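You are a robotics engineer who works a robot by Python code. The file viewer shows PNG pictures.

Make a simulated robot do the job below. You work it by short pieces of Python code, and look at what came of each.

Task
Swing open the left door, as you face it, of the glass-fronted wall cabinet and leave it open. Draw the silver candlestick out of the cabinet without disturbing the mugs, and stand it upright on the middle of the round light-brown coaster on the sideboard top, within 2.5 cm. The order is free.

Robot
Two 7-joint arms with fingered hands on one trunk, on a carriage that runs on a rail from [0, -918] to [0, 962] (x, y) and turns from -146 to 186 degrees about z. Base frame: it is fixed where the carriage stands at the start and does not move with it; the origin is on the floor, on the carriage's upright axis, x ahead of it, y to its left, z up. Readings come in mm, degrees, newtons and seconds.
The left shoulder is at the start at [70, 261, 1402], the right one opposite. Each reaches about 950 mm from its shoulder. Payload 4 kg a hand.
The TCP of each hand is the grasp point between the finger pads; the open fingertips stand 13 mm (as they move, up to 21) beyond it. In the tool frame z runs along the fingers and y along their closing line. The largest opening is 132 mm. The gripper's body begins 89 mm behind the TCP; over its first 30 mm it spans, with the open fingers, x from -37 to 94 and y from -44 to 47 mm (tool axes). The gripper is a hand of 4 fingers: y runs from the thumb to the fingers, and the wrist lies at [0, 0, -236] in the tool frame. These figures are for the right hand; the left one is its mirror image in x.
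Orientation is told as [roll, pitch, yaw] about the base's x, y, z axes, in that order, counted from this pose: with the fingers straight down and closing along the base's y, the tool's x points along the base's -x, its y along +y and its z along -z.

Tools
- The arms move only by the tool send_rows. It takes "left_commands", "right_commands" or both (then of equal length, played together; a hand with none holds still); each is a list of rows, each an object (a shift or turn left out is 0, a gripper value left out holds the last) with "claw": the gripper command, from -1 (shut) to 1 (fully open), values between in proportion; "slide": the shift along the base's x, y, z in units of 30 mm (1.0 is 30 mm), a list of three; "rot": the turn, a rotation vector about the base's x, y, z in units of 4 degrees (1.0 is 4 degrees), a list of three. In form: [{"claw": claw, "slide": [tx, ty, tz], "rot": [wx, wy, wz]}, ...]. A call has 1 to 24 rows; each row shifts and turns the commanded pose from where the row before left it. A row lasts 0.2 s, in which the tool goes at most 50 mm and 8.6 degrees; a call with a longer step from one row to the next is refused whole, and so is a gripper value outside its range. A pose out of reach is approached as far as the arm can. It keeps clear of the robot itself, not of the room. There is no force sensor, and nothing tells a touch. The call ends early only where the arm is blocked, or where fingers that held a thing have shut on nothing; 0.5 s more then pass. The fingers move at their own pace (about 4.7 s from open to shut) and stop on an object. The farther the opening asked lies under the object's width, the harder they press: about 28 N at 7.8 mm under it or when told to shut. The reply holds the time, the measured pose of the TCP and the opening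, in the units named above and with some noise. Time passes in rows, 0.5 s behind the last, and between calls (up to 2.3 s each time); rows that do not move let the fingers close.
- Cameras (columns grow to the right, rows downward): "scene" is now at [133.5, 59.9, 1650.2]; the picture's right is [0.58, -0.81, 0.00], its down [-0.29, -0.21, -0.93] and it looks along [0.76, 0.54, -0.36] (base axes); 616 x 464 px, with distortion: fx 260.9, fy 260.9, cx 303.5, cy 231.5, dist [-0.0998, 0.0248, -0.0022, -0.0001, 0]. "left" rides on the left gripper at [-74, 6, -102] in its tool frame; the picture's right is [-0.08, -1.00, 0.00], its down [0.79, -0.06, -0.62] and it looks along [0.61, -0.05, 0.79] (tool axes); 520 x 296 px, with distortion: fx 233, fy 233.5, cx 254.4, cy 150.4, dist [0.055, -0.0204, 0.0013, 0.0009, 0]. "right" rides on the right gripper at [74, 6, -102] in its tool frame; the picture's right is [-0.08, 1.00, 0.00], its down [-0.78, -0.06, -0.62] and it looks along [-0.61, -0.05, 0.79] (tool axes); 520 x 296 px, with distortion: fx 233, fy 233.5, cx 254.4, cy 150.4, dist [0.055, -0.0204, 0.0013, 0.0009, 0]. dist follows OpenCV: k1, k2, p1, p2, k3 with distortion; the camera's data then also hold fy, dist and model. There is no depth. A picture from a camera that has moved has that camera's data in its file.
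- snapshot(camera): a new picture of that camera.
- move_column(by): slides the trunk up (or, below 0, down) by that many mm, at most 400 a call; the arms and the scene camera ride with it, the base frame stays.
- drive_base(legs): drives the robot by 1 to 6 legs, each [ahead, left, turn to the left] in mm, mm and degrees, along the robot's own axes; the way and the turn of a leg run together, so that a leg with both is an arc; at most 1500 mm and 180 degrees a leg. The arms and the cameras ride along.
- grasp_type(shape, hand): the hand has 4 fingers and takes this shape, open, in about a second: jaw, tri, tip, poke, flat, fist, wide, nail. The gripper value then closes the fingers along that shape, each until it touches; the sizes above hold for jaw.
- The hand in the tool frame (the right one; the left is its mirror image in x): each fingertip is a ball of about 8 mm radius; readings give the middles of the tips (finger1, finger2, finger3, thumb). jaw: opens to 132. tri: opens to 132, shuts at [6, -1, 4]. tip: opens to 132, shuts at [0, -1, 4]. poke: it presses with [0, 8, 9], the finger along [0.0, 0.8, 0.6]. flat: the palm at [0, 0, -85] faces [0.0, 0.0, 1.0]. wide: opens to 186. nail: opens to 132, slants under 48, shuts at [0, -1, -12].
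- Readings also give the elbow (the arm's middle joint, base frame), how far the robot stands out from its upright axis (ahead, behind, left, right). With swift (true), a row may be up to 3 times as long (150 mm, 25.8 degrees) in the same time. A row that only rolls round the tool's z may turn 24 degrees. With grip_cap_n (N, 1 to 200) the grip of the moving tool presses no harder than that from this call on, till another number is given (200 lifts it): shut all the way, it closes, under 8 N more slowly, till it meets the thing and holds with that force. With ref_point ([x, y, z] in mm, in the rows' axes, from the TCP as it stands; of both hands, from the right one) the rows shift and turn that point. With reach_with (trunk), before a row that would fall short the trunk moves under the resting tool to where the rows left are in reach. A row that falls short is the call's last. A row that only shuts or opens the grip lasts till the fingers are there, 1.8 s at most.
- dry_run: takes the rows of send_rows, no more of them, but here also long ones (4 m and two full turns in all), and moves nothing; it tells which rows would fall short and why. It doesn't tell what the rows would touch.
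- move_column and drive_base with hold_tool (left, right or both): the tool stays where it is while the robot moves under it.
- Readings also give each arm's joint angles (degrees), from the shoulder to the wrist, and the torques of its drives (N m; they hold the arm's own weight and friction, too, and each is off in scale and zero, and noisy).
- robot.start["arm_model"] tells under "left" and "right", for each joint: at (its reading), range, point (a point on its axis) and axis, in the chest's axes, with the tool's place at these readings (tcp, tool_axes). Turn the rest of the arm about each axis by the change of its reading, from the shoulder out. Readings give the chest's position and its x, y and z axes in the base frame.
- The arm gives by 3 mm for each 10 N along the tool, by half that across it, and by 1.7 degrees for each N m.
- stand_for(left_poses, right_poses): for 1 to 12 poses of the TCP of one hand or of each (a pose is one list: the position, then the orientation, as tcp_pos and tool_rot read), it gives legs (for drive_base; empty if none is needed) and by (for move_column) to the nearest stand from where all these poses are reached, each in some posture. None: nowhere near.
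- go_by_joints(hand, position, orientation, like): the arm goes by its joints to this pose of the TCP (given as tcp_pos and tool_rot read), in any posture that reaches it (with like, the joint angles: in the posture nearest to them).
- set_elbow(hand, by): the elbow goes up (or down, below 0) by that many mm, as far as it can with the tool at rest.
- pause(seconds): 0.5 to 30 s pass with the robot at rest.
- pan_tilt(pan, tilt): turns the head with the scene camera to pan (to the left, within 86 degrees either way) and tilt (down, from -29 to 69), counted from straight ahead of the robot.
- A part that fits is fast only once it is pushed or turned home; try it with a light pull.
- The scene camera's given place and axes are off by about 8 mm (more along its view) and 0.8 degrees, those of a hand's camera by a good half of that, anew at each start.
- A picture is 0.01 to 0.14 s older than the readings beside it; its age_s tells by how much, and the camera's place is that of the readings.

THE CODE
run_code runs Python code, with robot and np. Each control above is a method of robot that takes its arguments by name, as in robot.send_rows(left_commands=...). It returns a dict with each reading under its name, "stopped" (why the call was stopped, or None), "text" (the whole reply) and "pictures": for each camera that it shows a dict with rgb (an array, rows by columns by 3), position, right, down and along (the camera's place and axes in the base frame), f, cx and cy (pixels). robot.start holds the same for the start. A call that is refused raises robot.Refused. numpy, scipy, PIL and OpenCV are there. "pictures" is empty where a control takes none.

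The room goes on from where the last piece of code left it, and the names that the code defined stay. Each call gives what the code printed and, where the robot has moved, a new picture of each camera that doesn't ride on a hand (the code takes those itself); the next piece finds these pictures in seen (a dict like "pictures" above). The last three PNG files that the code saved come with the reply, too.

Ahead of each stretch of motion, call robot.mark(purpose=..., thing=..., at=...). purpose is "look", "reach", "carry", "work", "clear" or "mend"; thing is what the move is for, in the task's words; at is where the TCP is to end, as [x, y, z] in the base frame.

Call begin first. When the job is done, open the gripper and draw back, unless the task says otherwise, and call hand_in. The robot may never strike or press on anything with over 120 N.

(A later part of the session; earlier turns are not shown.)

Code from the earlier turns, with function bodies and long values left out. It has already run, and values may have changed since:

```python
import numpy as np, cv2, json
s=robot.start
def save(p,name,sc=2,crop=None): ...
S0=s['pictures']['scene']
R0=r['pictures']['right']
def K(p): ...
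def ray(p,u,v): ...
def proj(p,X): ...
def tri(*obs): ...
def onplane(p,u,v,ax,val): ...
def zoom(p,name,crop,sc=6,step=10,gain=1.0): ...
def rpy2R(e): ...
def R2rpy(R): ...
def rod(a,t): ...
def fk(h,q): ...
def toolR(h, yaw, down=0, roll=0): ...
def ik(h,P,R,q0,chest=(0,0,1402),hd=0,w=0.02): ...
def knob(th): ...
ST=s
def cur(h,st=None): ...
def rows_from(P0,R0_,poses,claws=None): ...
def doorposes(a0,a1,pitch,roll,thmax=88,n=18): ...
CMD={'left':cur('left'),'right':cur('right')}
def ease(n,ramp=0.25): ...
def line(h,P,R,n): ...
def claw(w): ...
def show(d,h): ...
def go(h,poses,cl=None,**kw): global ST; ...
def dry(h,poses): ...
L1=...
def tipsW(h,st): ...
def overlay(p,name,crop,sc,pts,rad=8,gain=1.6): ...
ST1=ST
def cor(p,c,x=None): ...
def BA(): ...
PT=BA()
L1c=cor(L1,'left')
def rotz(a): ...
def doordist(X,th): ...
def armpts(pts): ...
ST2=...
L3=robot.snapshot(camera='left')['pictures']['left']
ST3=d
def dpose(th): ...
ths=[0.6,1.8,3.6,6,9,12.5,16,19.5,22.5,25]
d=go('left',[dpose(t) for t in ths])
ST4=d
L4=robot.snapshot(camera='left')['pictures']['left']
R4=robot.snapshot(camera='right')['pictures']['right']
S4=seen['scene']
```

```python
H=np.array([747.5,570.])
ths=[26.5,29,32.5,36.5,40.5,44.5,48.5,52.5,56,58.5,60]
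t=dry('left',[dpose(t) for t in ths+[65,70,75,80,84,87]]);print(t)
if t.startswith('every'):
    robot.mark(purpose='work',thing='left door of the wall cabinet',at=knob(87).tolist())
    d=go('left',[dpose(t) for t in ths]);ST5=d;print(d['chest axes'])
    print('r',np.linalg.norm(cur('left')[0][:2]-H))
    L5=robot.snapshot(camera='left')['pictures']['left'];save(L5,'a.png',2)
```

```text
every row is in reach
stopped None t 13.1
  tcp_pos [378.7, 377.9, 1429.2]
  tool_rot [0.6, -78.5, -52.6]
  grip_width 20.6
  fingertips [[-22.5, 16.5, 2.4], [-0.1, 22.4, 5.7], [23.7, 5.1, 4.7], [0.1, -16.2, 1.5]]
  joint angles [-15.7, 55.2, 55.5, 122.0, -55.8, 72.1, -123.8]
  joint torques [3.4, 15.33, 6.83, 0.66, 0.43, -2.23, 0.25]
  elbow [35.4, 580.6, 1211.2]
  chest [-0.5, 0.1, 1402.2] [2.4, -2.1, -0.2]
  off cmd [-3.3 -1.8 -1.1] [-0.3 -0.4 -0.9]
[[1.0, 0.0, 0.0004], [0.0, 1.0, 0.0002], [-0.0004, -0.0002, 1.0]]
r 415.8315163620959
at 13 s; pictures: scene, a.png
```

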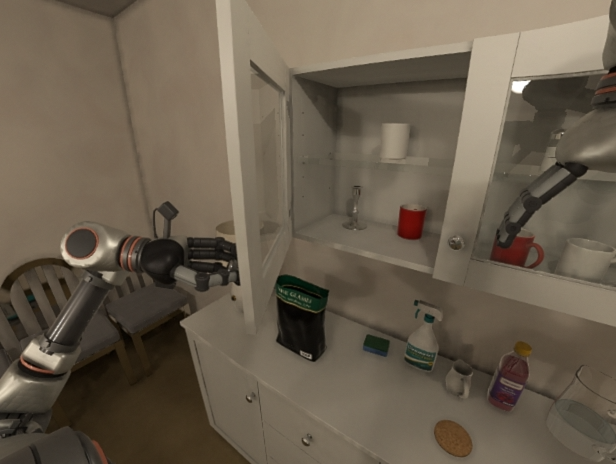

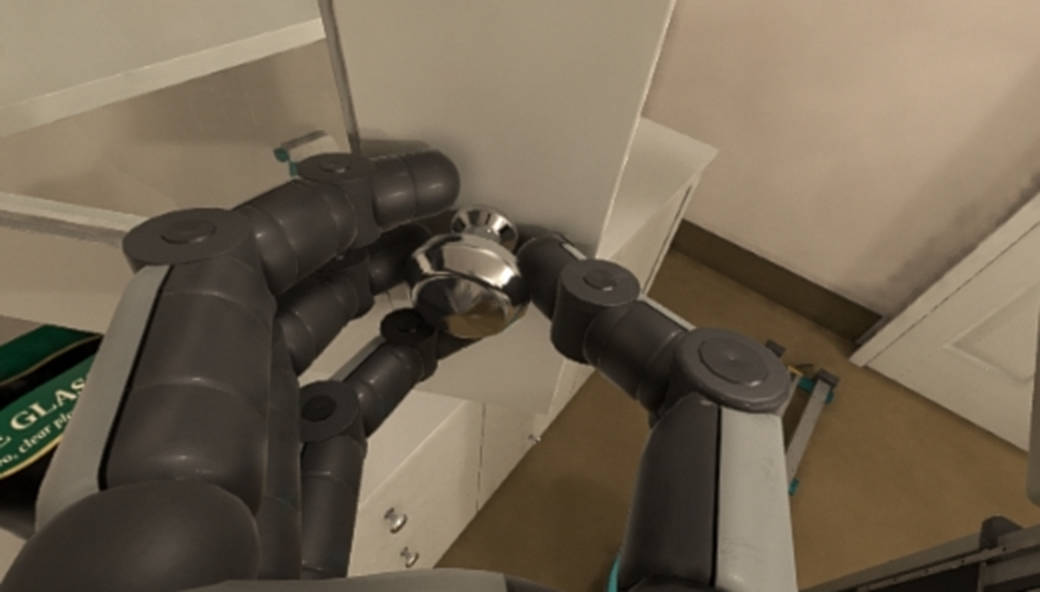

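```python
S5=seen['scene']
H=np.array([750.,570.5])
ths=[61.5,64,67.5,71.5,75.5,79.5,83,85.5,87]
P,R=dpose(87)
t=dry('left',[dpose(t) for t in ths]+[(P-R[:,2]*45,toolR('left',-63,12))]);print(t)
if t.startswith('every'):
    d=go('left',[dpose(t) for t in ths]);ST6=d;print(d['chest axes'])
    print('r',np.linalg.norm(cur('left')[0][:2]-H))
    L6=robot.snapshot(camera='left')['pictures']['left'];save(L6,'a.png',2)
```

```text
every row is in reach
stopped None t 15.4
  tcp_pos [330.7, 567.5, 1430.8]
  tool_rot [1.1, -78.8, -74.1]
  grip_width 20.1
  fingertips [[-22.5, 16.5, 2.4], [0.0, 24.9, 7.2], [23.7, 5.1, 4.7], [0.1, -16.2, 1.5]]
  joint angles [-13.6, 66.9, 52.9, 77.2, -36.1, 111.3, -154.1]
  joint torques [4.72, 21.94, 7.04, 2.85, 0.25, -3.39, 0.33]
  elbow [60.2, 610.4, 1279.5]
  chest [-2.1, 0.0, 1403.3] [2.4, -2.1, -0.2]
  off cmd [-6.6 -1.9  0.5] [-0.7 -0.5 -2. ]
[[1.0, 0.0002, 0.0012], [-0.0002, 1.0, -0.0003], [-0.0012, 0.0003, 1.0]]
r 419.31073203532486
at 15 s; pictures: scene, a.png
```

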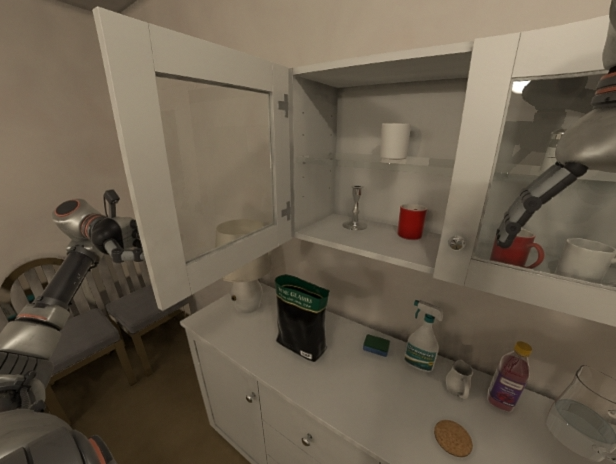

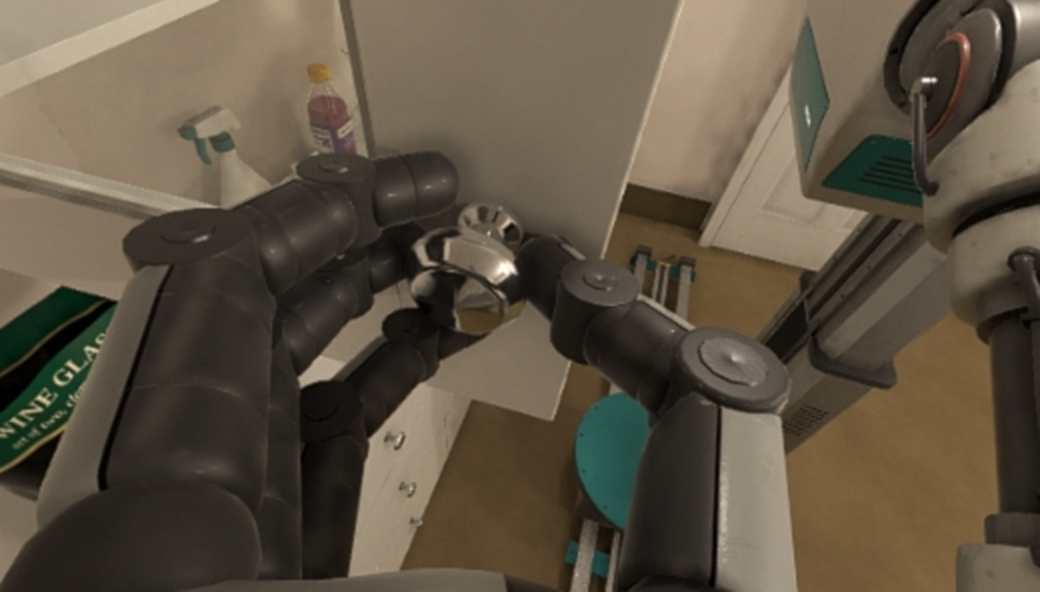

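```python
P,R=CMD['left'];Pb=P-toolR('left',-80,12)[:,2]*50
robot.mark(purpose='clear',thing='left door of the wall cabinet',at=Pb.tolist())
d=go('left',[(P,R)],claw(66))
if d['left_grip_width']>55:
    ps=line('left',Pb,toolR('left',-60,12),5);t=dry('left',ps);print(t)
    if t.startswith('every'): d=go('left',ps)
L7=robot.snapshot(camera='left')['pictures']['left'];save(L7,'a.png',2)
```

```text
stopped None t 17.1
  tcp_pos [335.0, 568.0, 1431.9]
  tool_rot [-0.2, -78.1, -70.7]
  grip_width 67.6
  fingertips [[-22.4, 40.8, 5.4], [-0.7, 40.7, 5.1], [21.8, 40.6, 4.9], [0.3, -44.1, 3.5]]
  joint angles [-13.9, 66.7, 54.3, 77.7, -37.5, 110.2, -152.9]
  joint torques [2.94, 20.73, 6.23, 4.31, 0.75, -0.49, 0.09]
  elbow [57.8, 611.4, 1278.4]
  chest [-0.5, -0.1, 1403.2] [2.4, -2.1, -0.2]
  off cmd [-2.3 -1.4  1.6] [-0.1  0.   0.1]
every row is in reach
stopped None t 18.5
  tcp_pos [329.3, 616.4, 1441.9]
  tool_rot [-0.5, -78.2, -59.4]
  grip_width 66.8
  fingertips [[-22.4, 40.8, 5.4], [-0.7, 40.7, 5.1], [21.8, 40.6, 4.9], [0.0, -43.2, 4.2]]
  joint angles [-14.3, 66.3, 63.0, 72.0, -44.4, 110.6, -150.3]
  joint torques [2.31, 21.23, 5.35, 4.63, 0.63, -0.49, 0.03]
  elbow [51.2, 612.9, 1280.3]
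  chest [-0.9, -0.1, 1403.2] [2.4, -2.1, -0.2]
  off cmd [ 0.5 -1.2  1.2] [-0.2 -0.   0.1]
at 18 s; pictures: scene, a.png
```

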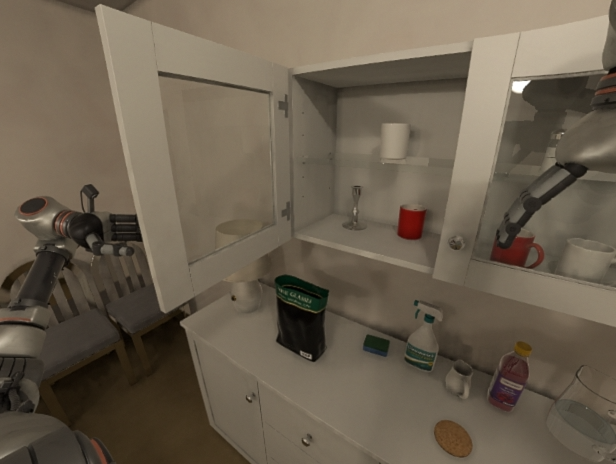

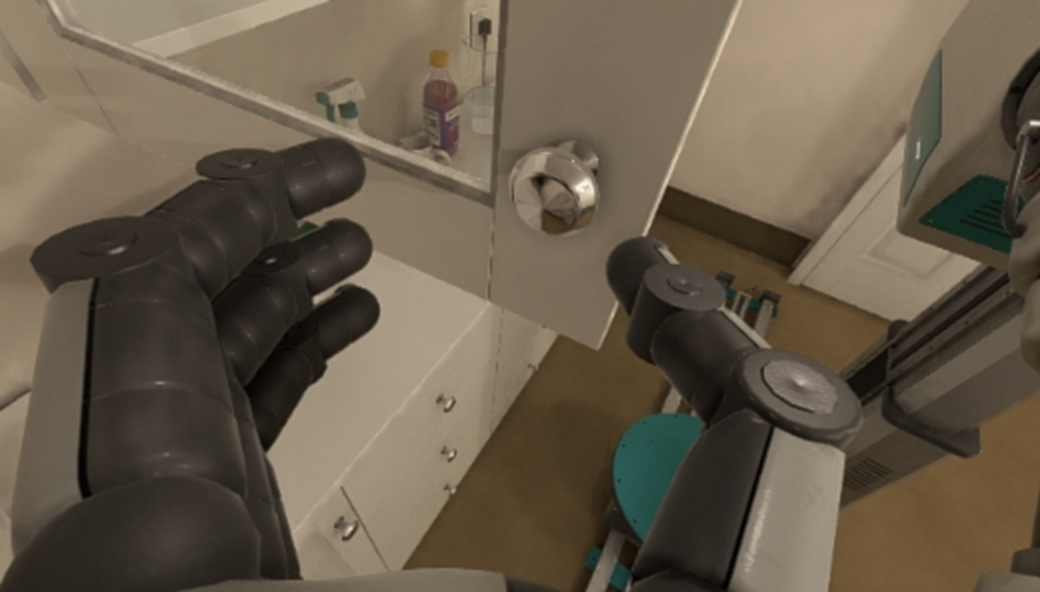

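```python
def avgshot(c,n=6):
    ps=[robot.snapshot(camera=c)['pictures'][c] for _ in range(n)]
    p=dict(ps[-1]);p['rgb']=np.mean([np.asarray(x['rgb'],float) for x in ps],0);return p
S7=avgshot('scene');S7c=cor(S7,'scene');ST7=ST
zoom(S7,'a.png',(280,130,460,280),7,10,1.5)
zoom(S7,'b.png',(330,178,380,238),16,5,1.5)
print('door free corner',onplane(S7c,165,311.5,2,1322))
```

```text
door free corner [ 302.9  519.2 1322. ]
at 18 s; pictures: a.png, b.png
```

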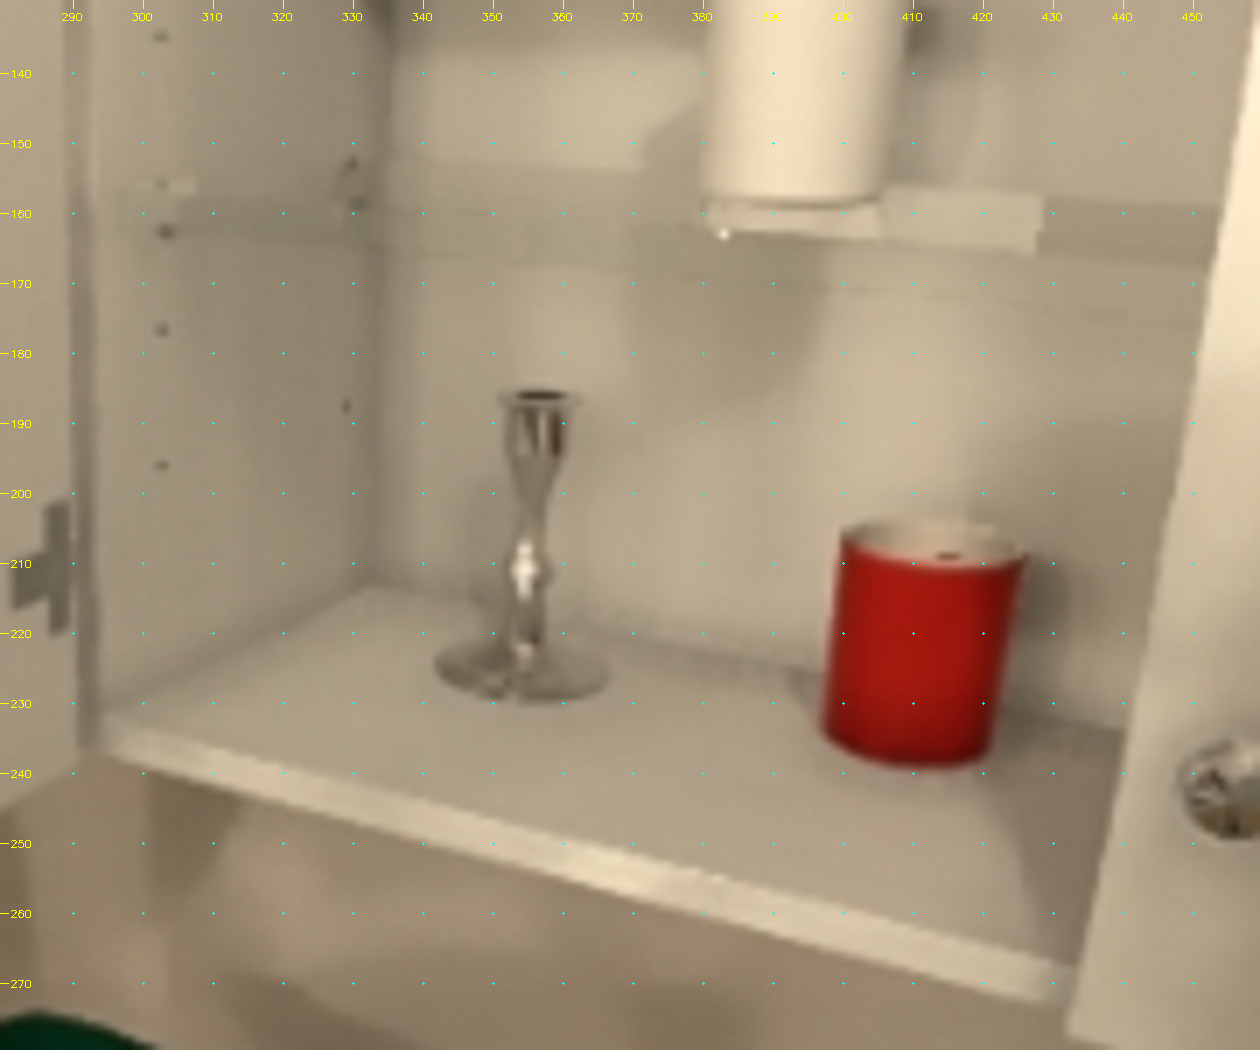

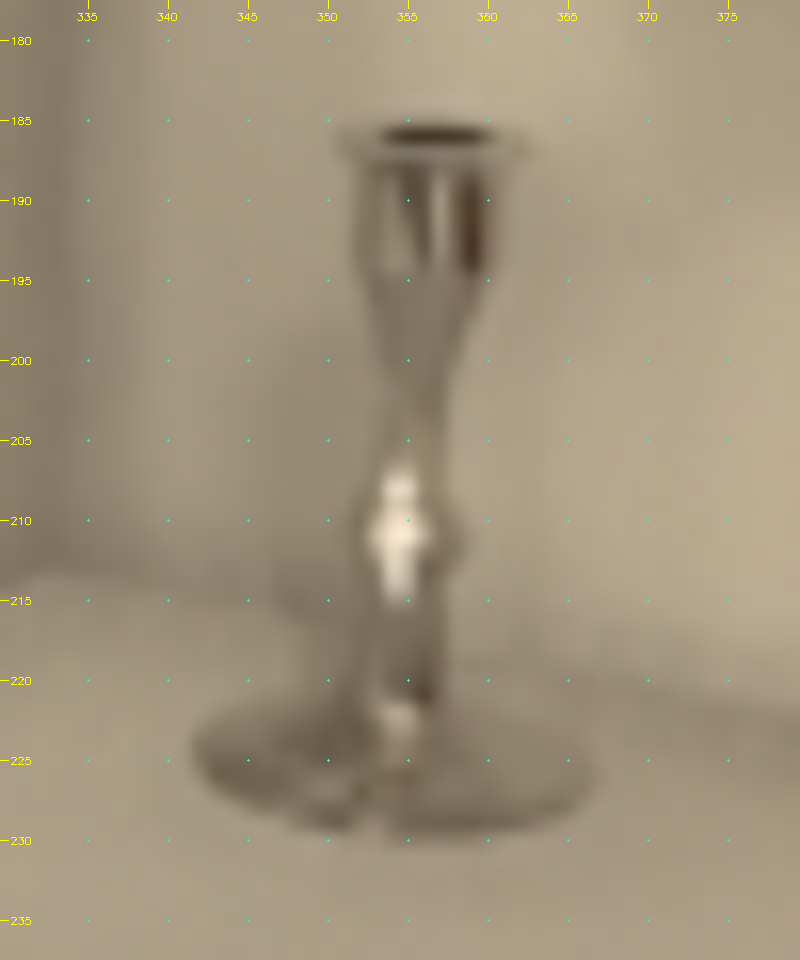

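```python
print('floor front edge top',[onplane(S7c,u,v,0,769) for u,v in [(296,231),(370,251),(432,268)]])
print('floor front edge bot',[onplane(S7c,u,v,0,769) for u,v in [(296,237),(370,257),(432,274)]])
zf=1340
print('back corner',onplane(S7c,332.5,213,2,zf),onplane(S7c,438,233.5,2,zf))
cb=onplane(S7c,354,225.3,2,zf+2);print('base',cb,onplane(S7c,341.5,224.3,2,zf+2),onplane(S7c,366.8,226,2,zf+2))
print('base L1',onplane(L1c,86,15,2,zf+2), tri((S7c,354,225.3),(L1c,86,15)))
for v,u in [(186,356.5),(194.5,356),(202,355.5),(208,355),(211,355),(215,354.6),(221,354.4)]:print(v,onplane(S7c,u,v,0,cb[0]))
print('mug',onplane(S7c,409,234.5,2,zf))
print('pins',onplane(S7c,303.5,162.5,1,553),onplane(S7c,330.5,158.5,1,553))
print('shelf front',[onplane(S7c,u,v,0,790) for u,v in [(340,166),(420,172.5),(448,175.5)]],'back',[onplane(S7c,u,v,0,1035) for u,v in [(340,159),(420,165)]])
C=np.array([945,421,1425.])
rng=np.random.default_rng(0)
def rposes(yaw=20,pitch=5,pyaw=0):
    R=toolR('right',yaw,pitch);a=rotz(yaw)[:,0]
    return [(C-a*330,R),(C-a*200,R),(C-a*100,R),(C,R),(C-a*150,R),(C-a*310,R),(np.array([640,220,1280.]),toolR('right',yaw*.7+pyaw*.3,pitch)),(np.array([660,80,1100.]),toolR('right',yaw*.3+pyaw*.7,pitch)),(np.array([726,-40,935.]),toolR('right',pyaw,pitch))]
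for by,hd in [(400,0),(450,0),(250,25),(150,35)]:
    q=[10,20,0,100,0,0,0];print(by,hd)
    for P,R in rposes():
        q,e,pts=ik('right',P,R,q,(0,by,1402),hd);print('  ',P,q,round(e,1),'el',pts[3],'wr',pts[5])
```

```text
floor front edge top [array([ 769. ,  546.3, 1340.3]), array([ 769. ,  289.1, 1338.1]), array([ 769. ,  124.2, 1335.7])]
floor front edge bot [array([ 769. ,  546.6, 1318.9]), array([ 769. ,  287.3, 1320. ]), array([ 769. ,  121.2, 1319.5])]
back corner [1014.5  548.5 1340. ] [1019.7  152.5 1340. ]
base [ 925.9  412.4 1342. ] [ 909.9  452.9 1342. ] [ 945.1  373.  1342. ]
base L1 [ 940.   414.6 1342. ] (array([ 959.5,  427.7, 1329.5]), [0.6, 0.6])
186 [ 925.9  413.3 1479.4]
194.5 [ 925.9  413.  1450.9]
202 [ 925.9  413.  1425.2]
208 [ 925.9  413.3 1404.2]
211 [ 925.9  412.5 1393.7]
215 [ 925.9  412.9 1379.4]
221 [ 925.9  412.1 1357.8]
mug [ 954.5  230.7 1340. ]
pins [ 821.3  553.  1555.2] [ 992.2  553.  1554.5]
shelf front [array([ 790. ,  406.2, 1558.1]), array([ 790. ,  192.4, 1560.4]), array([ 790. ,  130.4, 1560. ])] back [array([1035. ,  536.2, 1550.4]), array([1035. ,  244.7, 1551.2])]
400 0
   [ 634.9  308.1 1425. ] [ 34.9 -19.  -17.9 129.6  -5.9 -83.2  86.7] 0.0 el [ 294.2  269.3 1132.8] wr [ 413.7  227.7 1445.7]
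   [ 757.1  352.6 1425. ] [ 44.4 -19.  -14.9 103.4  -4.4 -65.7  89.6] 0.0 el [ 336.2  267.8 1173.4] wr [ 535.8  272.1 1445.7]
   [ 851.   386.8 1425. ] [ 55.2 -19.  -13.2  78.4  -3.8 -50.8  93. ] 0.0 el [ 374.9  266.9 1227.7] wr [ 629.8  306.3 1445.7]
   [ 945.  421. 1425.] [ 73.6 -19.  -14.1  39.1  -2.8 -28.7 100.9] 0.0 el [ 414.1  267.4 1332.3] wr [ 723.8  340.5 1445.7]
   [ 804.   369.7 1425. ] [ 49.8 -14.9 -18.2  91.9  -2.9 -58.4  96.4] 0.0 el [ 362.2  244.2 1193.9] wr [ 582.8  289.2 1445.7]
   [ 653.7  315.  1425. ] [ 37.  -12.2 -21.4 126.2  -4.  -80.   94.6] 0.0 el [ 310.9  228.9 1130.7] wr [ 432.5  234.5 1445.7]
   [ 640.  220. 1280.] [ 13.6  -4.4 -14.  130.8  -0.9 -60.   89.6] 0.0 el [ 186.6  175.2 1048.7] wr [ 411.6  163.1 1300.7]
   [ 660.   80. 1100.] [  0.1   5.6  -1.3 112.2  11.4 -27.1  85.1] 0.0 el [ 102.1  103.  1031.3] wr [ 425.9   55.4 1120.7]
   [726. -40. 935.] [11.9 17.5 -8.2 67.4 24.3  7.1 84.9] 0.0 el [ 174.1   31.2 1059.5] wr [490.6 -40.  955.7]
450 0
   [ 634.9  308.1 1425. ] [ 36.4 -19.   -8.9 132.7   0.5 -87.3  80.2] 0.0 el [ 303.1  314.7 1138.2] wr [ 413.7  227.7 1445.7]
   [ 757.1  352.6 1425. ] [ 44.6 -19.   -7.5 106.9   0.5 -69.2  81.8] 0.0 el [ 338.7  314.  1174.1] wr [ 535.8  272.1 1445.7]
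   [ 851.   386.8 1425. ] [ 54.6 -18.8  -5.9  82.9   0.8 -54.5  83.6] 0.0 el [ 374.7  311.9 1223.7] wr [ 629.8  306.3 1445.7]
   [ 945.  421. 1425.] [ 70.6 -18.   -5.1  47.8   2.2 -34.4  87.1] 0.0 el [ 413.8  306.5 1314.3] wr [ 723.8  340.5 1445.7]
   [ 804.   369.7 1425. ] [ 49.1 -17.5  -8.2  95.7   1.1 -61.9  84.4] 0.0 el [ 357.8  305.1 1193.7] wr [ 582.8  289.2 1445.7]
   [ 653.7  315.  1425. ] [ 37.2 -16.2 -10.5 129.1   1.3 -83.9  83.5] 0.0 el [ 309.9  298.1 1136.9] wr [ 432.5  234.5 1445.7]
   [ 640.  220. 1280.] [ 15.1 -10.6  -0.8 133.   10.3 -65.6  74.7] 0.0 el [ 195.7  257.6 1056.7] wr [ 411.6  163.1 1300.7]
   [ 660.   80. 1100.] [  2.7   1.5  11.4 113.4  31.3 -35.4  63.1] 0.0 el [ 118.1  172.8 1031.6] wr [ 425.9   55.4 1120.7]
   [726. -40. 935.] [ 18.1   6.7  29.7  69.4  79.5 -30.3   5.4] 0.0 el [ 210.4  129.8 1060.6] wr [490.6 -40.  955.7]
250 25
   [ 634.9  308.1 1425. ] [ 33.2 -19.  -16.5 134.6 -29.7 -85.   88.7] 0.0 el [ 315.3  252.  1126.2] wr [ 413.7  227.7 1445.7]
   [ 757.1  352.6 1425. ] [ 41.8 -14.7  -8.2 111.7 -22.6 -70.2  94.3] 0.0 el [ 370.2  243.4 1155. ] wr [ 535.8  272.1 1445.7]
   [ 851.   386.8 1425. ] [ 50.8 -11.6  -4.6  90.2 -20.5 -57.6  99. ] 0.0 el [ 414.9  240.8 1195.9] wr [ 629.8  306.3 1445.7]
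   [ 945.  421. 1425.] [ 63.2  -8.7  -2.9  61.6 -21.4 -41.9 106.1] 0.0 el [ 459.8  240.  1263.8] wr [ 723.8  340.5 1445.7]
   [ 804.   369.7 1425. ] [ 46.  -12.1  -7.1 101.5 -21.  -64.4  97.7] 0.0 el [ 395.5  236.9 1171.8] wr [ 582.8  289.2 1445.7]
   [ 653.7  315.  1425. ] [ 34.4 -16.4 -15.9 131.5 -27.7 -83.4  91.6] 0.0 el [ 330.4  241.1 1126.4] wr [ 432.5  234.5 1445.7]
   [ 640.  220. 1280.] [  5.3 -12.   -9.2 139.3 -25.5 -60.2  93.5] 0.0 el [ 197.4  144.9 1043.1] wr [ 411.6  163.1 1300.7]
   [ 660.   80. 1100.] [-13.6  -9.   12.3 124.2 -13.3 -24.   97. ] 0.0 el [ 100.1   65.6 1036.2] wr [ 425.9   55.4 1120.7]
   [726. -40. 935.] [-6.2 -0.3 25.  87.7 -2.   3.1 94.4] 0.0 el [ 167.5   27.2 1028.5] wr [490.6 -40.  955.7]
150 35
   [ 634.9  308.1 1425. ] [ 33.7 -19.  -17.4 128.5 -40.8 -81.1  94.8] 0.0 el [ 311.6  208.2 1128.1] wr [ 413.7  227.7 1445.7]
   [ 757.1  352.6 1425. ] [ 43.  -12.9  -7.8 107.  -32.2 -68.4 101.3] 0.0 el [ 378.1  202.6 1158.5] wr [ 535.8  272.1 1445.7]
   [ 851.   386.8 1425. ] [ 52.   -8.6  -3.9  86.  -29.4 -56.8 107.1] 0.0 el [ 427.4  201.  1200.2] wr [ 629.8  306.3 1445.7]
   [ 945.  421. 1425.] [ 64.4  -4.4  -2.8  57.2 -31.  -41.6 116.7] 0.0 el [ 475.3  200.7 1269.8] wr [ 723.8  340.5 1445.7]
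   [ 804.   369.7 1425. ] [ 47.2  -9.5  -6.7  97.2 -30.  -63.4 105.3] 0.0 el [ 407.5  196.2 1175.7] wr [ 582.8  289.2 1445.7]
   [ 653.7  315.  1425. ] [ 35.3 -15.9 -16.7 125.6 -38.4 -80.6  97.9] 0.0 el [ 332.1  198.6 1128.8] wr [ 432.5  234.5 1445.7]
   [ 640.  220. 1280.] [  5.7 -10.9 -12.9 134.5 -42.  -60.  106.4] 0.0 el [ 217.5   78.1 1042.4] wr [ 411.6  163.1 1300.7]
   [ 660.   80. 1100.] [-14.2 -17.   13.5 122.1 -37.4 -20.3 113.9] 0.0 el [ 101.    26.1 1047. ] wr [ 425.9   55.4 1120.7]
   [726. -40. 935.] [ -3.7 -12.7  37.5  89.1 -25.2   6.8 107. ] 0.0 el [ 171.6   28.9 1033.6] wr [490.6 -40.  955.7]
at 18 s; pictures: none, as the robot has not moved
```

```python
CMD['right']=cur('right')
Rr=toolR('right',18,3);Pr=np.array([610,-105,1425.])
print('rows:',dry('right',line('right',Pr,Rr,22)))
q0=np.array(ST['right_joint angles'])
for seed in ([30,-5,-25,128,0,-80,100],[35,10,-40,128,0,-80,110],[45,20,-60,125,10,-80,130]):
    q1,e,pts=ik('right',Pr,Rr,seed);print(q1,e)
    for u in np.linspace(0,1,9):
        P,R,pts=fk('right',q0+(q1-q0)*u);print('  ',P+[0,0,1402],'z',R[:,2],'el',pts[3]+[0,0,1402],'wr',pts[5]+[0,0,1402])
print(R2rpy(Rr))
```

```text
rows: every row is in reach
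[ 34.1  -6.3 -26.1 135.1  -6.7 -82.7 100.8] 0.0012432665946299384
   [ 531.6  -49.6 1526.3] z [-0.  0. -1.] el [ 333.1 -310.6 1663. ] wr [ 531.7  -49.9 1762.6]
   [ 560.2   -4.9 1456.8] z [ 0.1 -0.  -1. ] el [ 382.7 -295.3 1604. ] wr [ 534.8   -0.1 1691.7]
   [ 571.8   49.9 1407.3] z [ 0.2  0.1 -1. ] el [ 418.7 -280.7 1535.4] wr [ 518.8   32.3 1636.9]
   [ 570.5  104.3 1384.3] z [ 0.3  0.3 -0.9] el [ 439.2 -266.8 1460.4] wr [ 494.    43.  1599.4]
   [ 565.9  142.3 1389.6] z [ 0.4  0.5 -0.8] el [ 443.2 -253.5 1382.4] wr [ 469.9   30.2 1574.2]
   [ 569.   147.1 1415.1] z [ 0.5  0.6 -0.6] el [ 430.5 -240.9 1305.1] wr [ 450.9   -4.8 1552.2]
   [ 584.9  107.  1442.6] z [ 0.6  0.7 -0.3] el [ 401.4 -228.8 1232.1] wr [ 435.3  -56.7 1524.4]
   [ 605.5   19.7 1450.3] z [ 0.8  0.6 -0.1] el [ 357.2 -217.3 1166.8] wr [ 416.4 -117.5 1485.6]
   [ 610. -105. 1425.] z [ 0.9  0.3 -0.1] el [ 299.9 -206.3 1112.3] wr [ 385.6 -177.9 1437.4]
[ 38.    6.7 -33.6 135.5  -4.6 -81.5 115.7] 0.0008746090493031754
   [ 531.6  -49.6 1526.3] z [-0.  0. -1.] el [ 333.1 -310.6 1663. ] wr [ 531.7  -49.9 1762.6]
   [ 567.   -20.2 1459.5] z [ 0.1 -0.  -1. ] el [ 380.3 -305.9 1605.6] wr [ 541.3  -15.7 1694.4]
   [ 588.5   18.7 1409.3] z [ 0.2  0.1 -1. ] el [ 415.1 -301.8 1539.8] wr [ 533.6    5.6 1638.8]
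   [ 598.6   59.  1380.5] z [ 0.3  0.2 -0.9] el [ 436.1 -298.2 1468.2] wr [ 516.    10.8 1596.5]
   [ 602.6   88.4 1374.6] z [ 0.5  0.4 -0.8] el [ 442.2 -295.2 1393.5] wr [ 494.6   -1.8 1564.4]
   [ 606.5   93.4 1387.6] z [ 0.6  0.5 -0.6] el [ 433.1 -292.6 1318.9] wr [ 472.5  -31.4 1536.9]
   [ 613.2   63.6 1408.7] z [ 0.7  0.6 -0.4] el [ 409.1 -290.5 1247.3] wr [ 449.5  -74.7 1508.3]
   [ 618.2   -4.4 1424.4] z [ 0.8  0.5 -0.2] el [ 370.8 -288.9 1181.7] wr [ 422.  -125.8 1475. ]
   [ 610. -105. 1425.] z [ 0.9  0.3 -0.1] el [ 319.6 -287.6 1125. ] wr [ 385.6 -177.9 1437.4]
[ 46.8  23.6 -46.2 135.9  -2.6 -78.9 136.6] 0.0016436363766928874
   [ 531.6  -49.6 1526.3] z [-0.  0. -1.] el [ 333.1 -310.6 1663. ] wr [ 531.7  -49.9 1762.6]
   [ 575.9  -41.2 1465.2] z [ 0.1 -0.  -1. ] el [ 375.2 -319.5 1609.8] wr [ 547.9  -36.6 1699.7]
   [ 609.1  -24.5 1416.4] z [ 0.3  0.  -1. ] el [ 406.6 -328.8 1549.9] wr [ 549.1  -30.4 1644.8]
   [ 631.8   -4.5 1383.1] z [ 0.4  0.1 -0.9] el [ 426.1 -338.3 1485.5] wr [ 538.8  -33.5 1598.4]
   [ 644.8   11.1 1367.4] z [ 0.5  0.2 -0.8] el [ 433.2 -348.2 1418.8] wr [ 520.2  -47.1 1559.5]
   [ 649.8   13.7 1368.2] z [ 0.7  0.4 -0.7] el [ 427.6 -358.2 1352.5] wr [ 495.4  -70.7 1525.9]
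   [ 647.1   -3.6 1381.8] z [ 0.8  0.4 -0.5] el [ 409.7 -368.5 1288.7] wr [ 465.  -102.6 1495.3]
   [ 635.1  -43.8 1402.6] z [ 0.9  0.4 -0.3] el [ 380.2 -379.  1229.9] wr [ 428.6 -139.7 1465.9]
   [ 610. -105. 1425.] z [ 0.9  0.3 -0.1] el [ 340.4 -389.7 1178.1] wr [ 385.6 -177.9 1437.4]
[   0.   87. -162.]
at 18 s; pictures: scene
```

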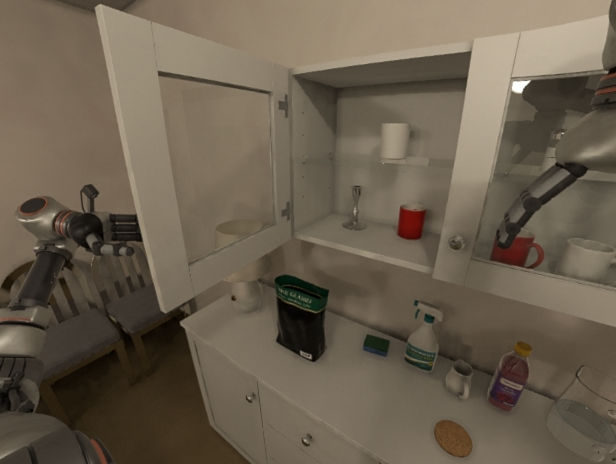

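```python
Pr=np.array([595,-100,1425.])
q1,e,pts=ik('right',Pr,Rr,[40,15,-48,130,5,-80,120]);print(q1,e)
mx=0;dev=0;A=CMD['right'][0]
for u in np.linspace(0,1,41):
    P,R,pts=fk('right',q0+(q1-q0)*u);P=P+[0,0,1402]
    box=np.array([[x,y,z] for x in(-40,40) for y in(-85,82) for z in(-138,13)]+[[94,6,-89]])
    mx=max(mx,(P+box@R.T)[:,0].max());t=np.clip((P-A)@(Pr-A)/np.sum((Pr-A)**2),0,1);dev=max(dev,np.linalg.norm(P-A-t*(Pr-A)))
print('max x',mx,'dev',dev)
if mx<710 and e<1:
    robot.mark(purpose='reach',thing='silver candlestick',at=[940,419,1423])
    try:
        ST=robot.go_by_joints(hand='right',position=Pr.tolist(),orientation=R2rpy(Rr).tolist(),like=q1.tolist());show(ST,'right');CMD['right']=(Pr,Rr)
        print(ST['text'][:300])
    except robot.Refused as ex: print('refused',ex)
```

```text
[ 41.3  14.2 -40.4 137.8  -5.1 -82.8 125.8] 0.0013321088371822463
max x 701.3593259888484 dev 171.67138681564282
stopped None t 24.4
  tcp_pos [595.0, -99.8, 1424.5]
  tool_rot [-4.1, 87.1, -166.1]
  grip_width 132.0
  fingertips [[23.0, 73.8, 4.6], [-0.5, 74.4, 4.5], [-22.9, 73.6, 5.6], [0.6, -74.6, 4.6]]
  joint angles [93.0, 46.0, -73.6, 134.4, -158.5, 73.2, -12.9]
  joint torques [23.74, -0.64, 7.5, -1.69, -0.83, -0.01, 0.2]
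  elbow [349.2, -508.9, 1424.3]
  chest [-0.8, -0.3, 1402.8] [2.4, -2.1, -0.2]
clock: 24.4
left_tcp_pos: [329.2, 616.3, 1441.7]
left_tool_rot: [-0.4, -78.2, -59.6]
left_grip_width: 66.8
left_shape: jaw
left_fingertips: [[-22.4, 40.8, 5.4], [-0.7, 40.7, 5.1], [21.8, 40.6, 4.9], [0.0, -43.2, 4.2]]
left_joint angles: [-14.3, 66.4, 63.0, 71.9, -44.4, 110.7, -150.3]
left_joint torq
at 24 s; pictures: scene
```

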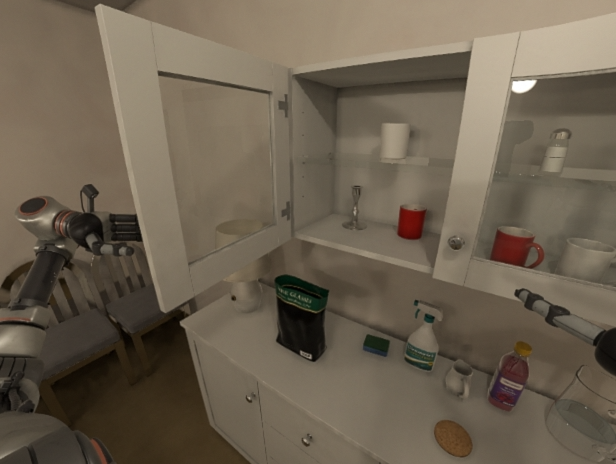

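```python
R8=robot.snapshot(camera='right')['pictures']['right'];ST8=ST;save(R8,'a.png',2.5)
C=np.array([942,420,1423.])
for by in (380,420,460):
  for yaw,pyaw in [(18,0),(18,15),(18,-15)]:
    ps=[(P-[0,by,0],R) for P,R in rposes(yaw,3,pyaw)][1:]
    P,R=ps[-1];ps.append((P-R[:,2]*130,R))
    print(by,yaw,pyaw,dry('right',ps)[:260])
q=np.array(ST['right_joint angles'])
for P,R in rposes(18,3,0):
    q,e,pts=ik('right',P,R,q,(0,420,1402),0);print('  ',P,q,round(e,1),'el',pts[3],'fa',pts[4],'wr',pts[5])
```

```text
380 18 0 right hand would fall short: row 6, 7, 8, 9 (row 6: joint 5 at its end (1 is at the shoulder); short by 151.0 mm and 5.0 degrees; another posture of the arm reaches the last pose; with reach_with the robot looks for a place from which the rows are in reach)
380 18 15 right hand would fall short: row 6 (row 6: joint 5 at its end (1 is at the shoulder); short by 143.0 mm and 2.0 degrees; another posture of the arm reaches the last pose; with reach_with the robot looks for a place from which the rows are in reach)
380 18 -15 right hand would fall short: row 6, 7, 8, 9 (row 6: joint 3, 5 at its end (1 is at the shoulder); short by 124.0 mm and 6.0 degrees; another posture of the arm reaches the last pose; with reach_with the robot looks for a place from which the rows are in reach)
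420 18 0 every row is in reach
420 18 15 every row is in reach
420 18 -15 right hand would fall short: row 6 (row 6: joint 5 at its end (1 is at the shoulder); short by 141.0 mm and 7.0 degrees; another posture of the arm reaches the last pose; with reach_with the robot looks for a place from which the rows are in reach)
460 18 0 every row is in reach
460 18 15 every row is in reach
460 18 -15 every row is in reach
   [ 628.2  318.  1423. ] [  92.4   45.7  -74.7  128.8 -159.5   67.9  -14.4] 0.0 el [ 351.3  -86.5 1422.1] fa [ 391.4   12.2 1450.8] wr [ 403.7  245.1 1435.4]
   [ 751.8  358.2 1423. ] [  92.    34.   -76.8  102.4 -160.    53.4  -19.9] 4.2 el [ 395.3  -24.3 1420.5] fa [ 461.    60.  1447.9] wr [ 528.   283.8 1439.9]
   [ 846.9  389.1 1423. ] [  95.2   22.5  -82.8   77.9 -160.    39.9  -19.6] 0.5 el [ 424.2   44.8 1438.1] fa [ 508.4  113.2 1458. ] wr [ 622.6  316.  1436. ]
   [ 942.  420. 1423.] [  96.9    4.8  -88.    38.2 -145.7   18.6  -32.6] 0.0 el [ 441.   159.1 1448.2] fa [ 545.6  191.1 1462.4] wr [ 717.5  347.1 1435.4]
   [ 799.3  373.6 1423. ] [  94.3   28.7  -80.7   90.8 -160.    46.8  -19.1] 3.4 el [ 410.2    7.1 1432.9] fa [ 485.3   84.7 1455.8] wr [ 575.5  299.7 1438.9]
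   [ 647.2  324.2 1423. ] [  91.1   44.   -73.9  125.1 -160.    66.   -16. ] 0.1 el [ 358.8  -78.1 1416.2] fa [ 402.8   18.6 1446.1] wr [ 422.8  251.3 1435.5]
   [ 640.  220. 1280.] [  15.4   19.1   -2.4  126.9 -160.    51.8  -83.8] 0.1 el [ 193.6   38.2 1070.5] fa [ 284.1   54.8 1131.4] wr [ 409.7  168.5 1292.4]
   [ 660.   80. 1100.] [   0.4   31.8   -1.2  103.9 -159.3   14.9  -78.4] 0.0 el [ 103.8  -36.7 1085.2] fa [ 214.   -37.4 1080.4] wr [ 425.1   57.8 1112.4]
   [726. -40. 935.] [  18.7   34.4  -19.8   53.  -160.   -20.2  -70.3] 0.0 el [ 198.6  -42.8 1114.7] fa [ 284.5  -74.6 1053.2] wr [490.  -39.9 947.4]
at 24 s; pictures: scene, a.png
```

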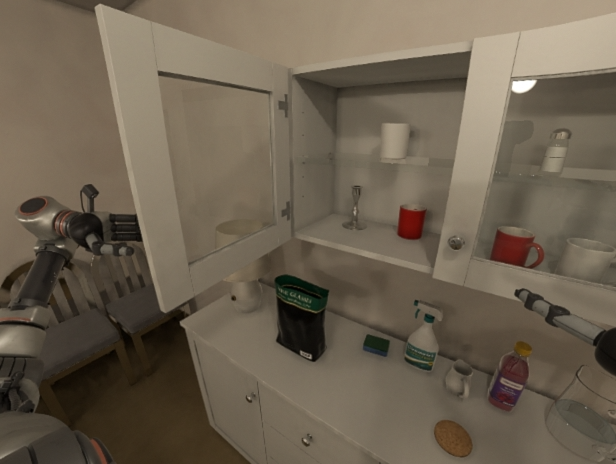

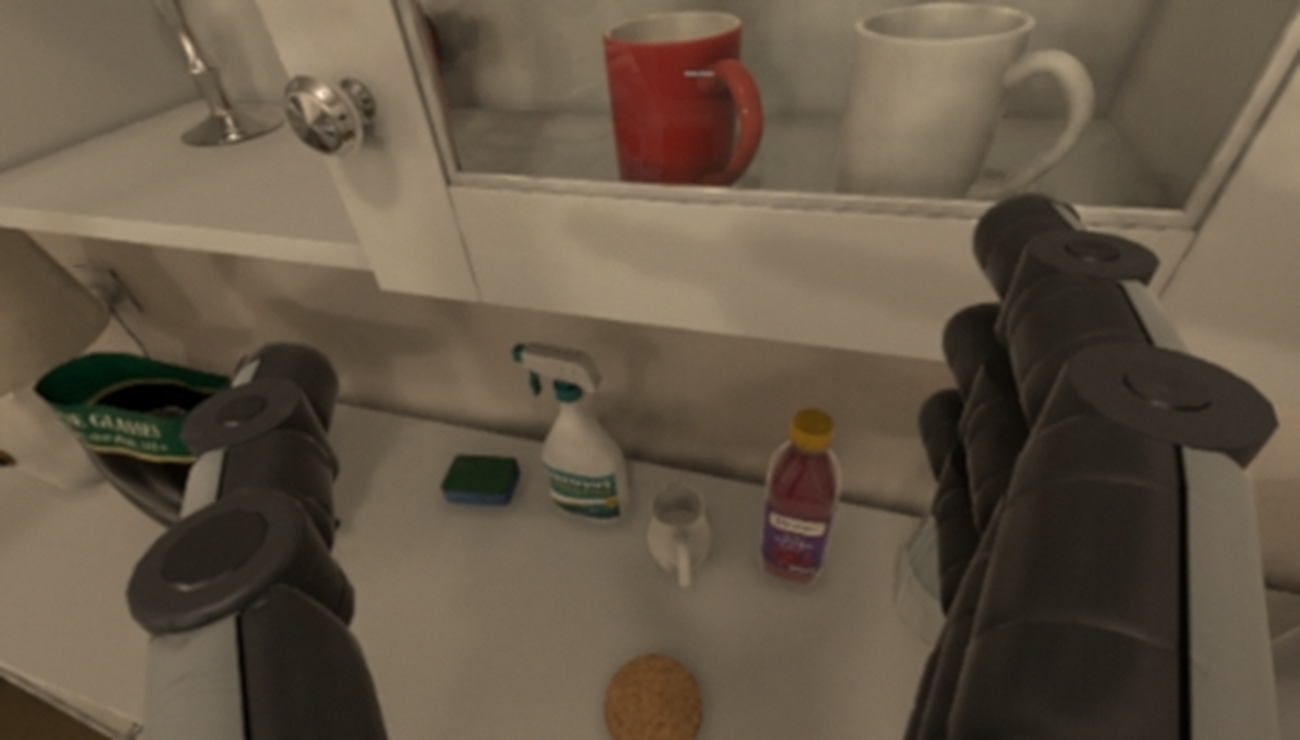

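```python
print('chair seat front',onplane(S7c,30,390,2,450),onplane(S7c,133,333,2,450))
robot.mark(purpose='reach',thing='silver candlestick',at=[942,420,1423])
ST=robot.drive_base(legs=[[0,450,0]]);show(ST,'right');print(ST['text'][:200])
if not ST['stopped']:
    robot.mark(purpose='look',thing='silver candlestick',at=ST['right_tcp_pos'])
    ST=robot.pan_tilt(pan=-15,tilt=27)
CMD={'left':cur('left'),'right':cur('right')};ST9=ST
S9=avgshot('scene');R9=avgshot('right');save(S9,'a.png',2.2);save(R9,'b.png',2.5)
```

```text
chair seat front [ -13.5 1687.   450. ] [ 508.4 1697.9  450. ]
stopped None t 27.0
  tcp_pos [594.8, 358.1, 1424.9]
  tool_rot [2.9, 87.0, -158.7]
  grip_width 132.0
  fingertips [[23.0, 73.8, 4.6], [-0.5, 74.4, 4.5], [-22.9, 73.6, 5.6], [0.6, -74.6, 4.6]]
  joint angles [93.1, 45.9, -73.7, 134.4, -158.6, 73.4, -13.0]
  joint torques [23.5, -0.01, 7.43, -2.13, -0.79, 0.01, 0.2]
  elbow [353.0, -52.3, 1427.8]
  chest [-1.2, 454.1, 1402.4] [1.3, 447.0, 0.4]
clock: 27.0
left_tcp_pos: [324.4, 1072.7, 1439.4]
left_tool_rot: [-0.6, -78.4, -59.0]
left_grip_width: 66.8
left_shape: jaw
left_fingertips: [[-22.4, 40.8, 5.4], [-0.7, 40.7, 5.1], [21.8, 40.6, 4.9],
at 29 s; pictures: scene, a.png, b.png
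```

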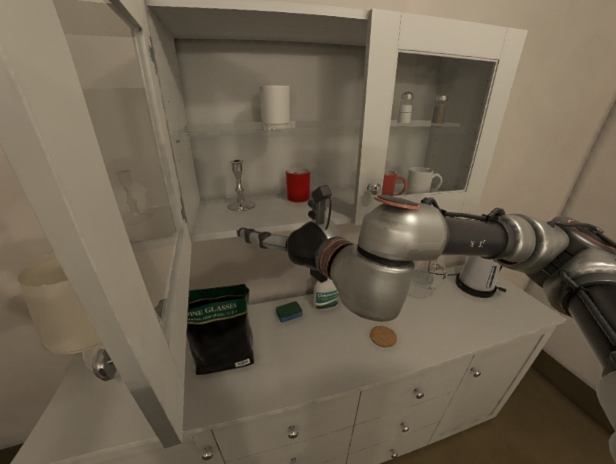

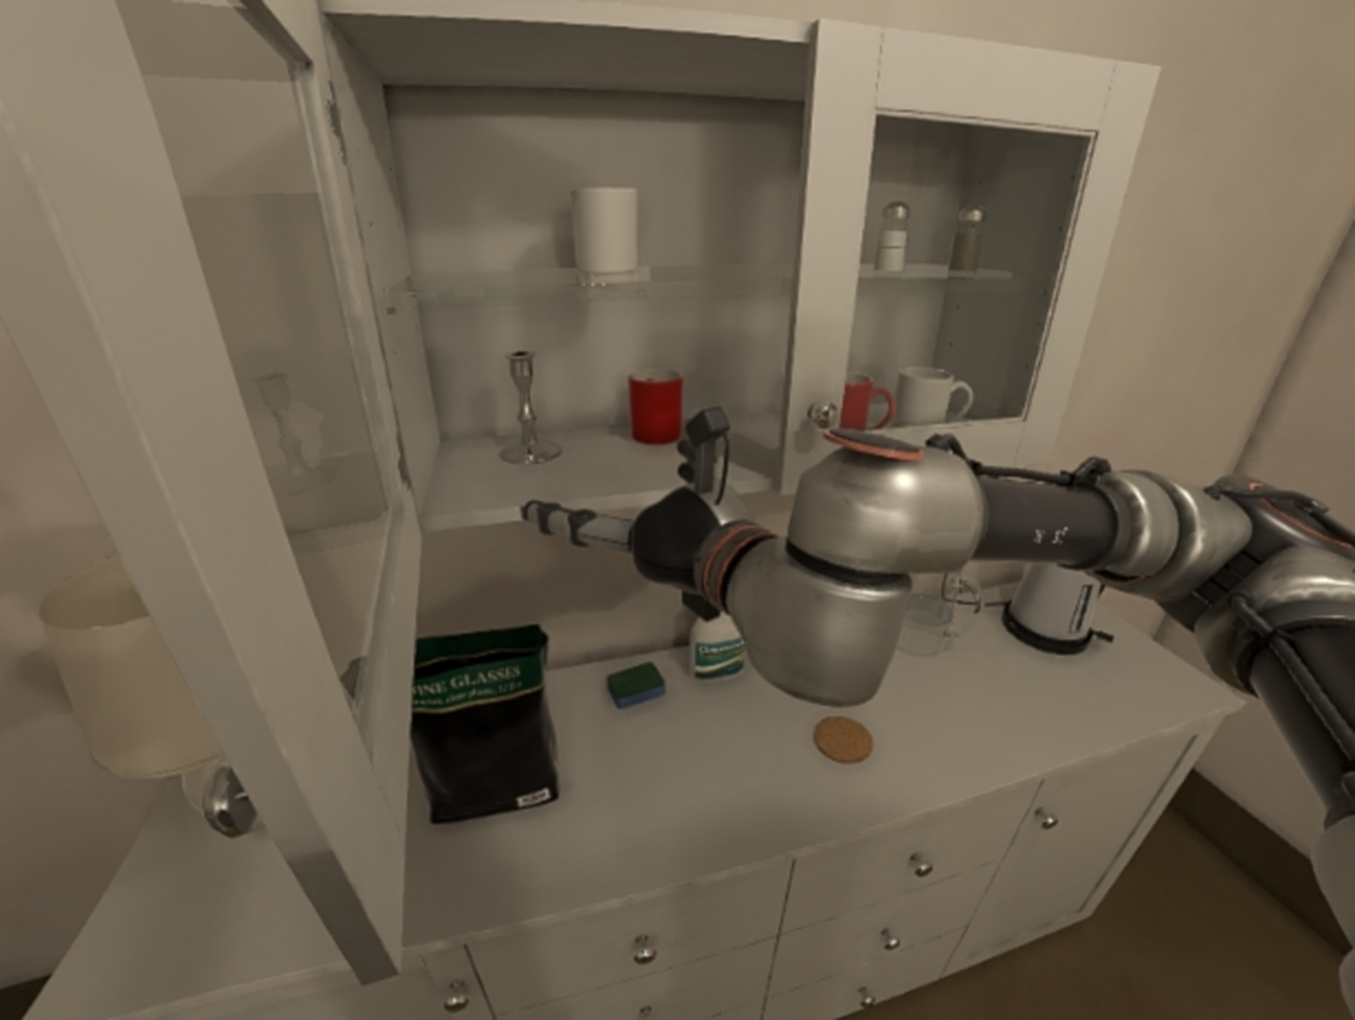

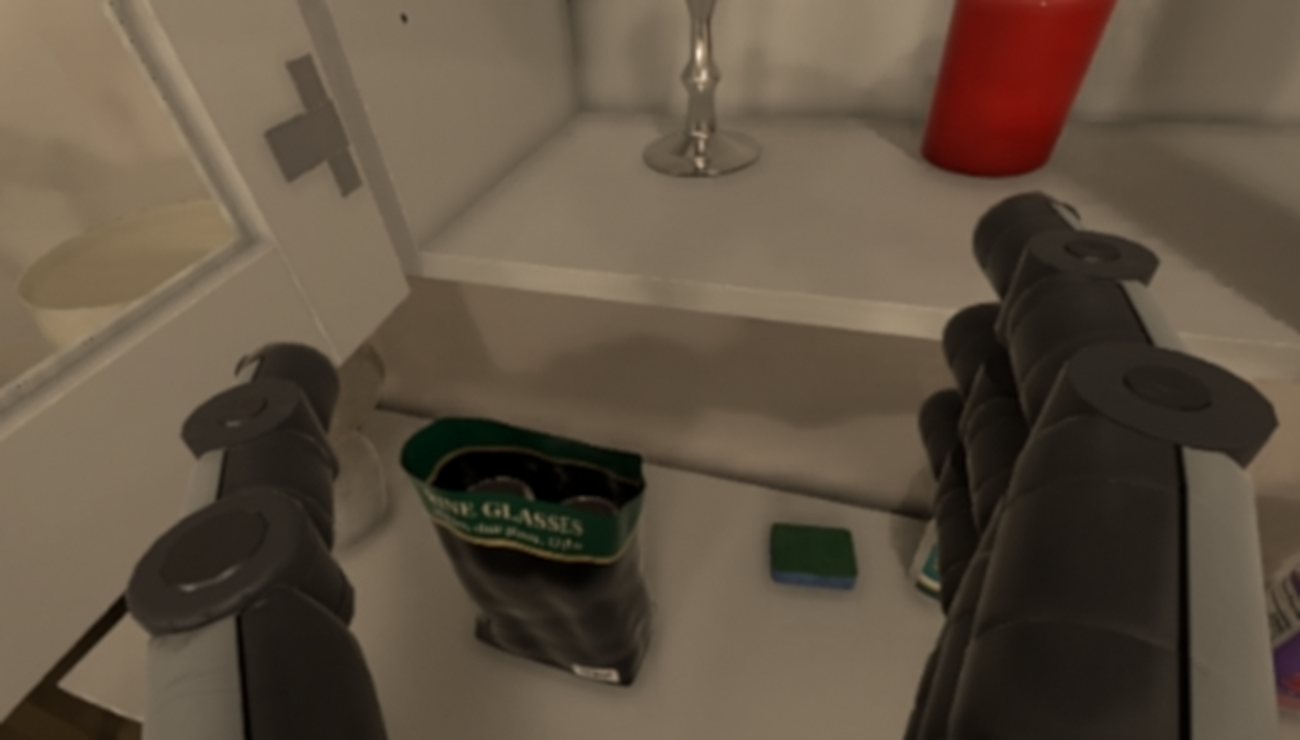

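```python
zoom(S9,'a.png',(165,105,325,225),8,10,1.6);zoom(R9,'b.png',(240,0,320,80),10,10,1.5);zoom(R8,'c.png',(50,0,200,130),7,10,1.5)
def blob(p,u,v,r=30):
    a=np.asarray(p['rgb'],float);m=((a[...,0]-a[...,2])/(a[...,0]+1)>0.40).astype(np.uint8)
    n,lab,stt,cen=cv2.connectedComponentsWithStats(m);i=lab[v,u];return cen[i],stt[i]
for nm,p,u,v in [('S9',S9,383,336),('S0',S0,453,437),('S7',S7,453,437),('R0',R0,262,69),('L1',L1,303,236)]:print(nm,blob(p,u,v))
```

```text
S9 (array([382.9, 336.1]), array([370, 326,  27,  21, 445], dtype=int32))
S0 (array([452.9, 438. ]), array([ 434,  420,   39,   37, 1033], dtype=int32))
S7 (array([452.8, 438.2]), array([ 434,  420,   39,   38, 1032], dtype=int32))
R0 (array([262.6,  69.2]), array([248,  54,  30,  31, 752], dtype=int32))
L1 (array([302.7, 236.1]), array([286, 219,  34,  36, 942], dtype=int32))
at 29 s; pictures: a.png, b.png, c.png
```

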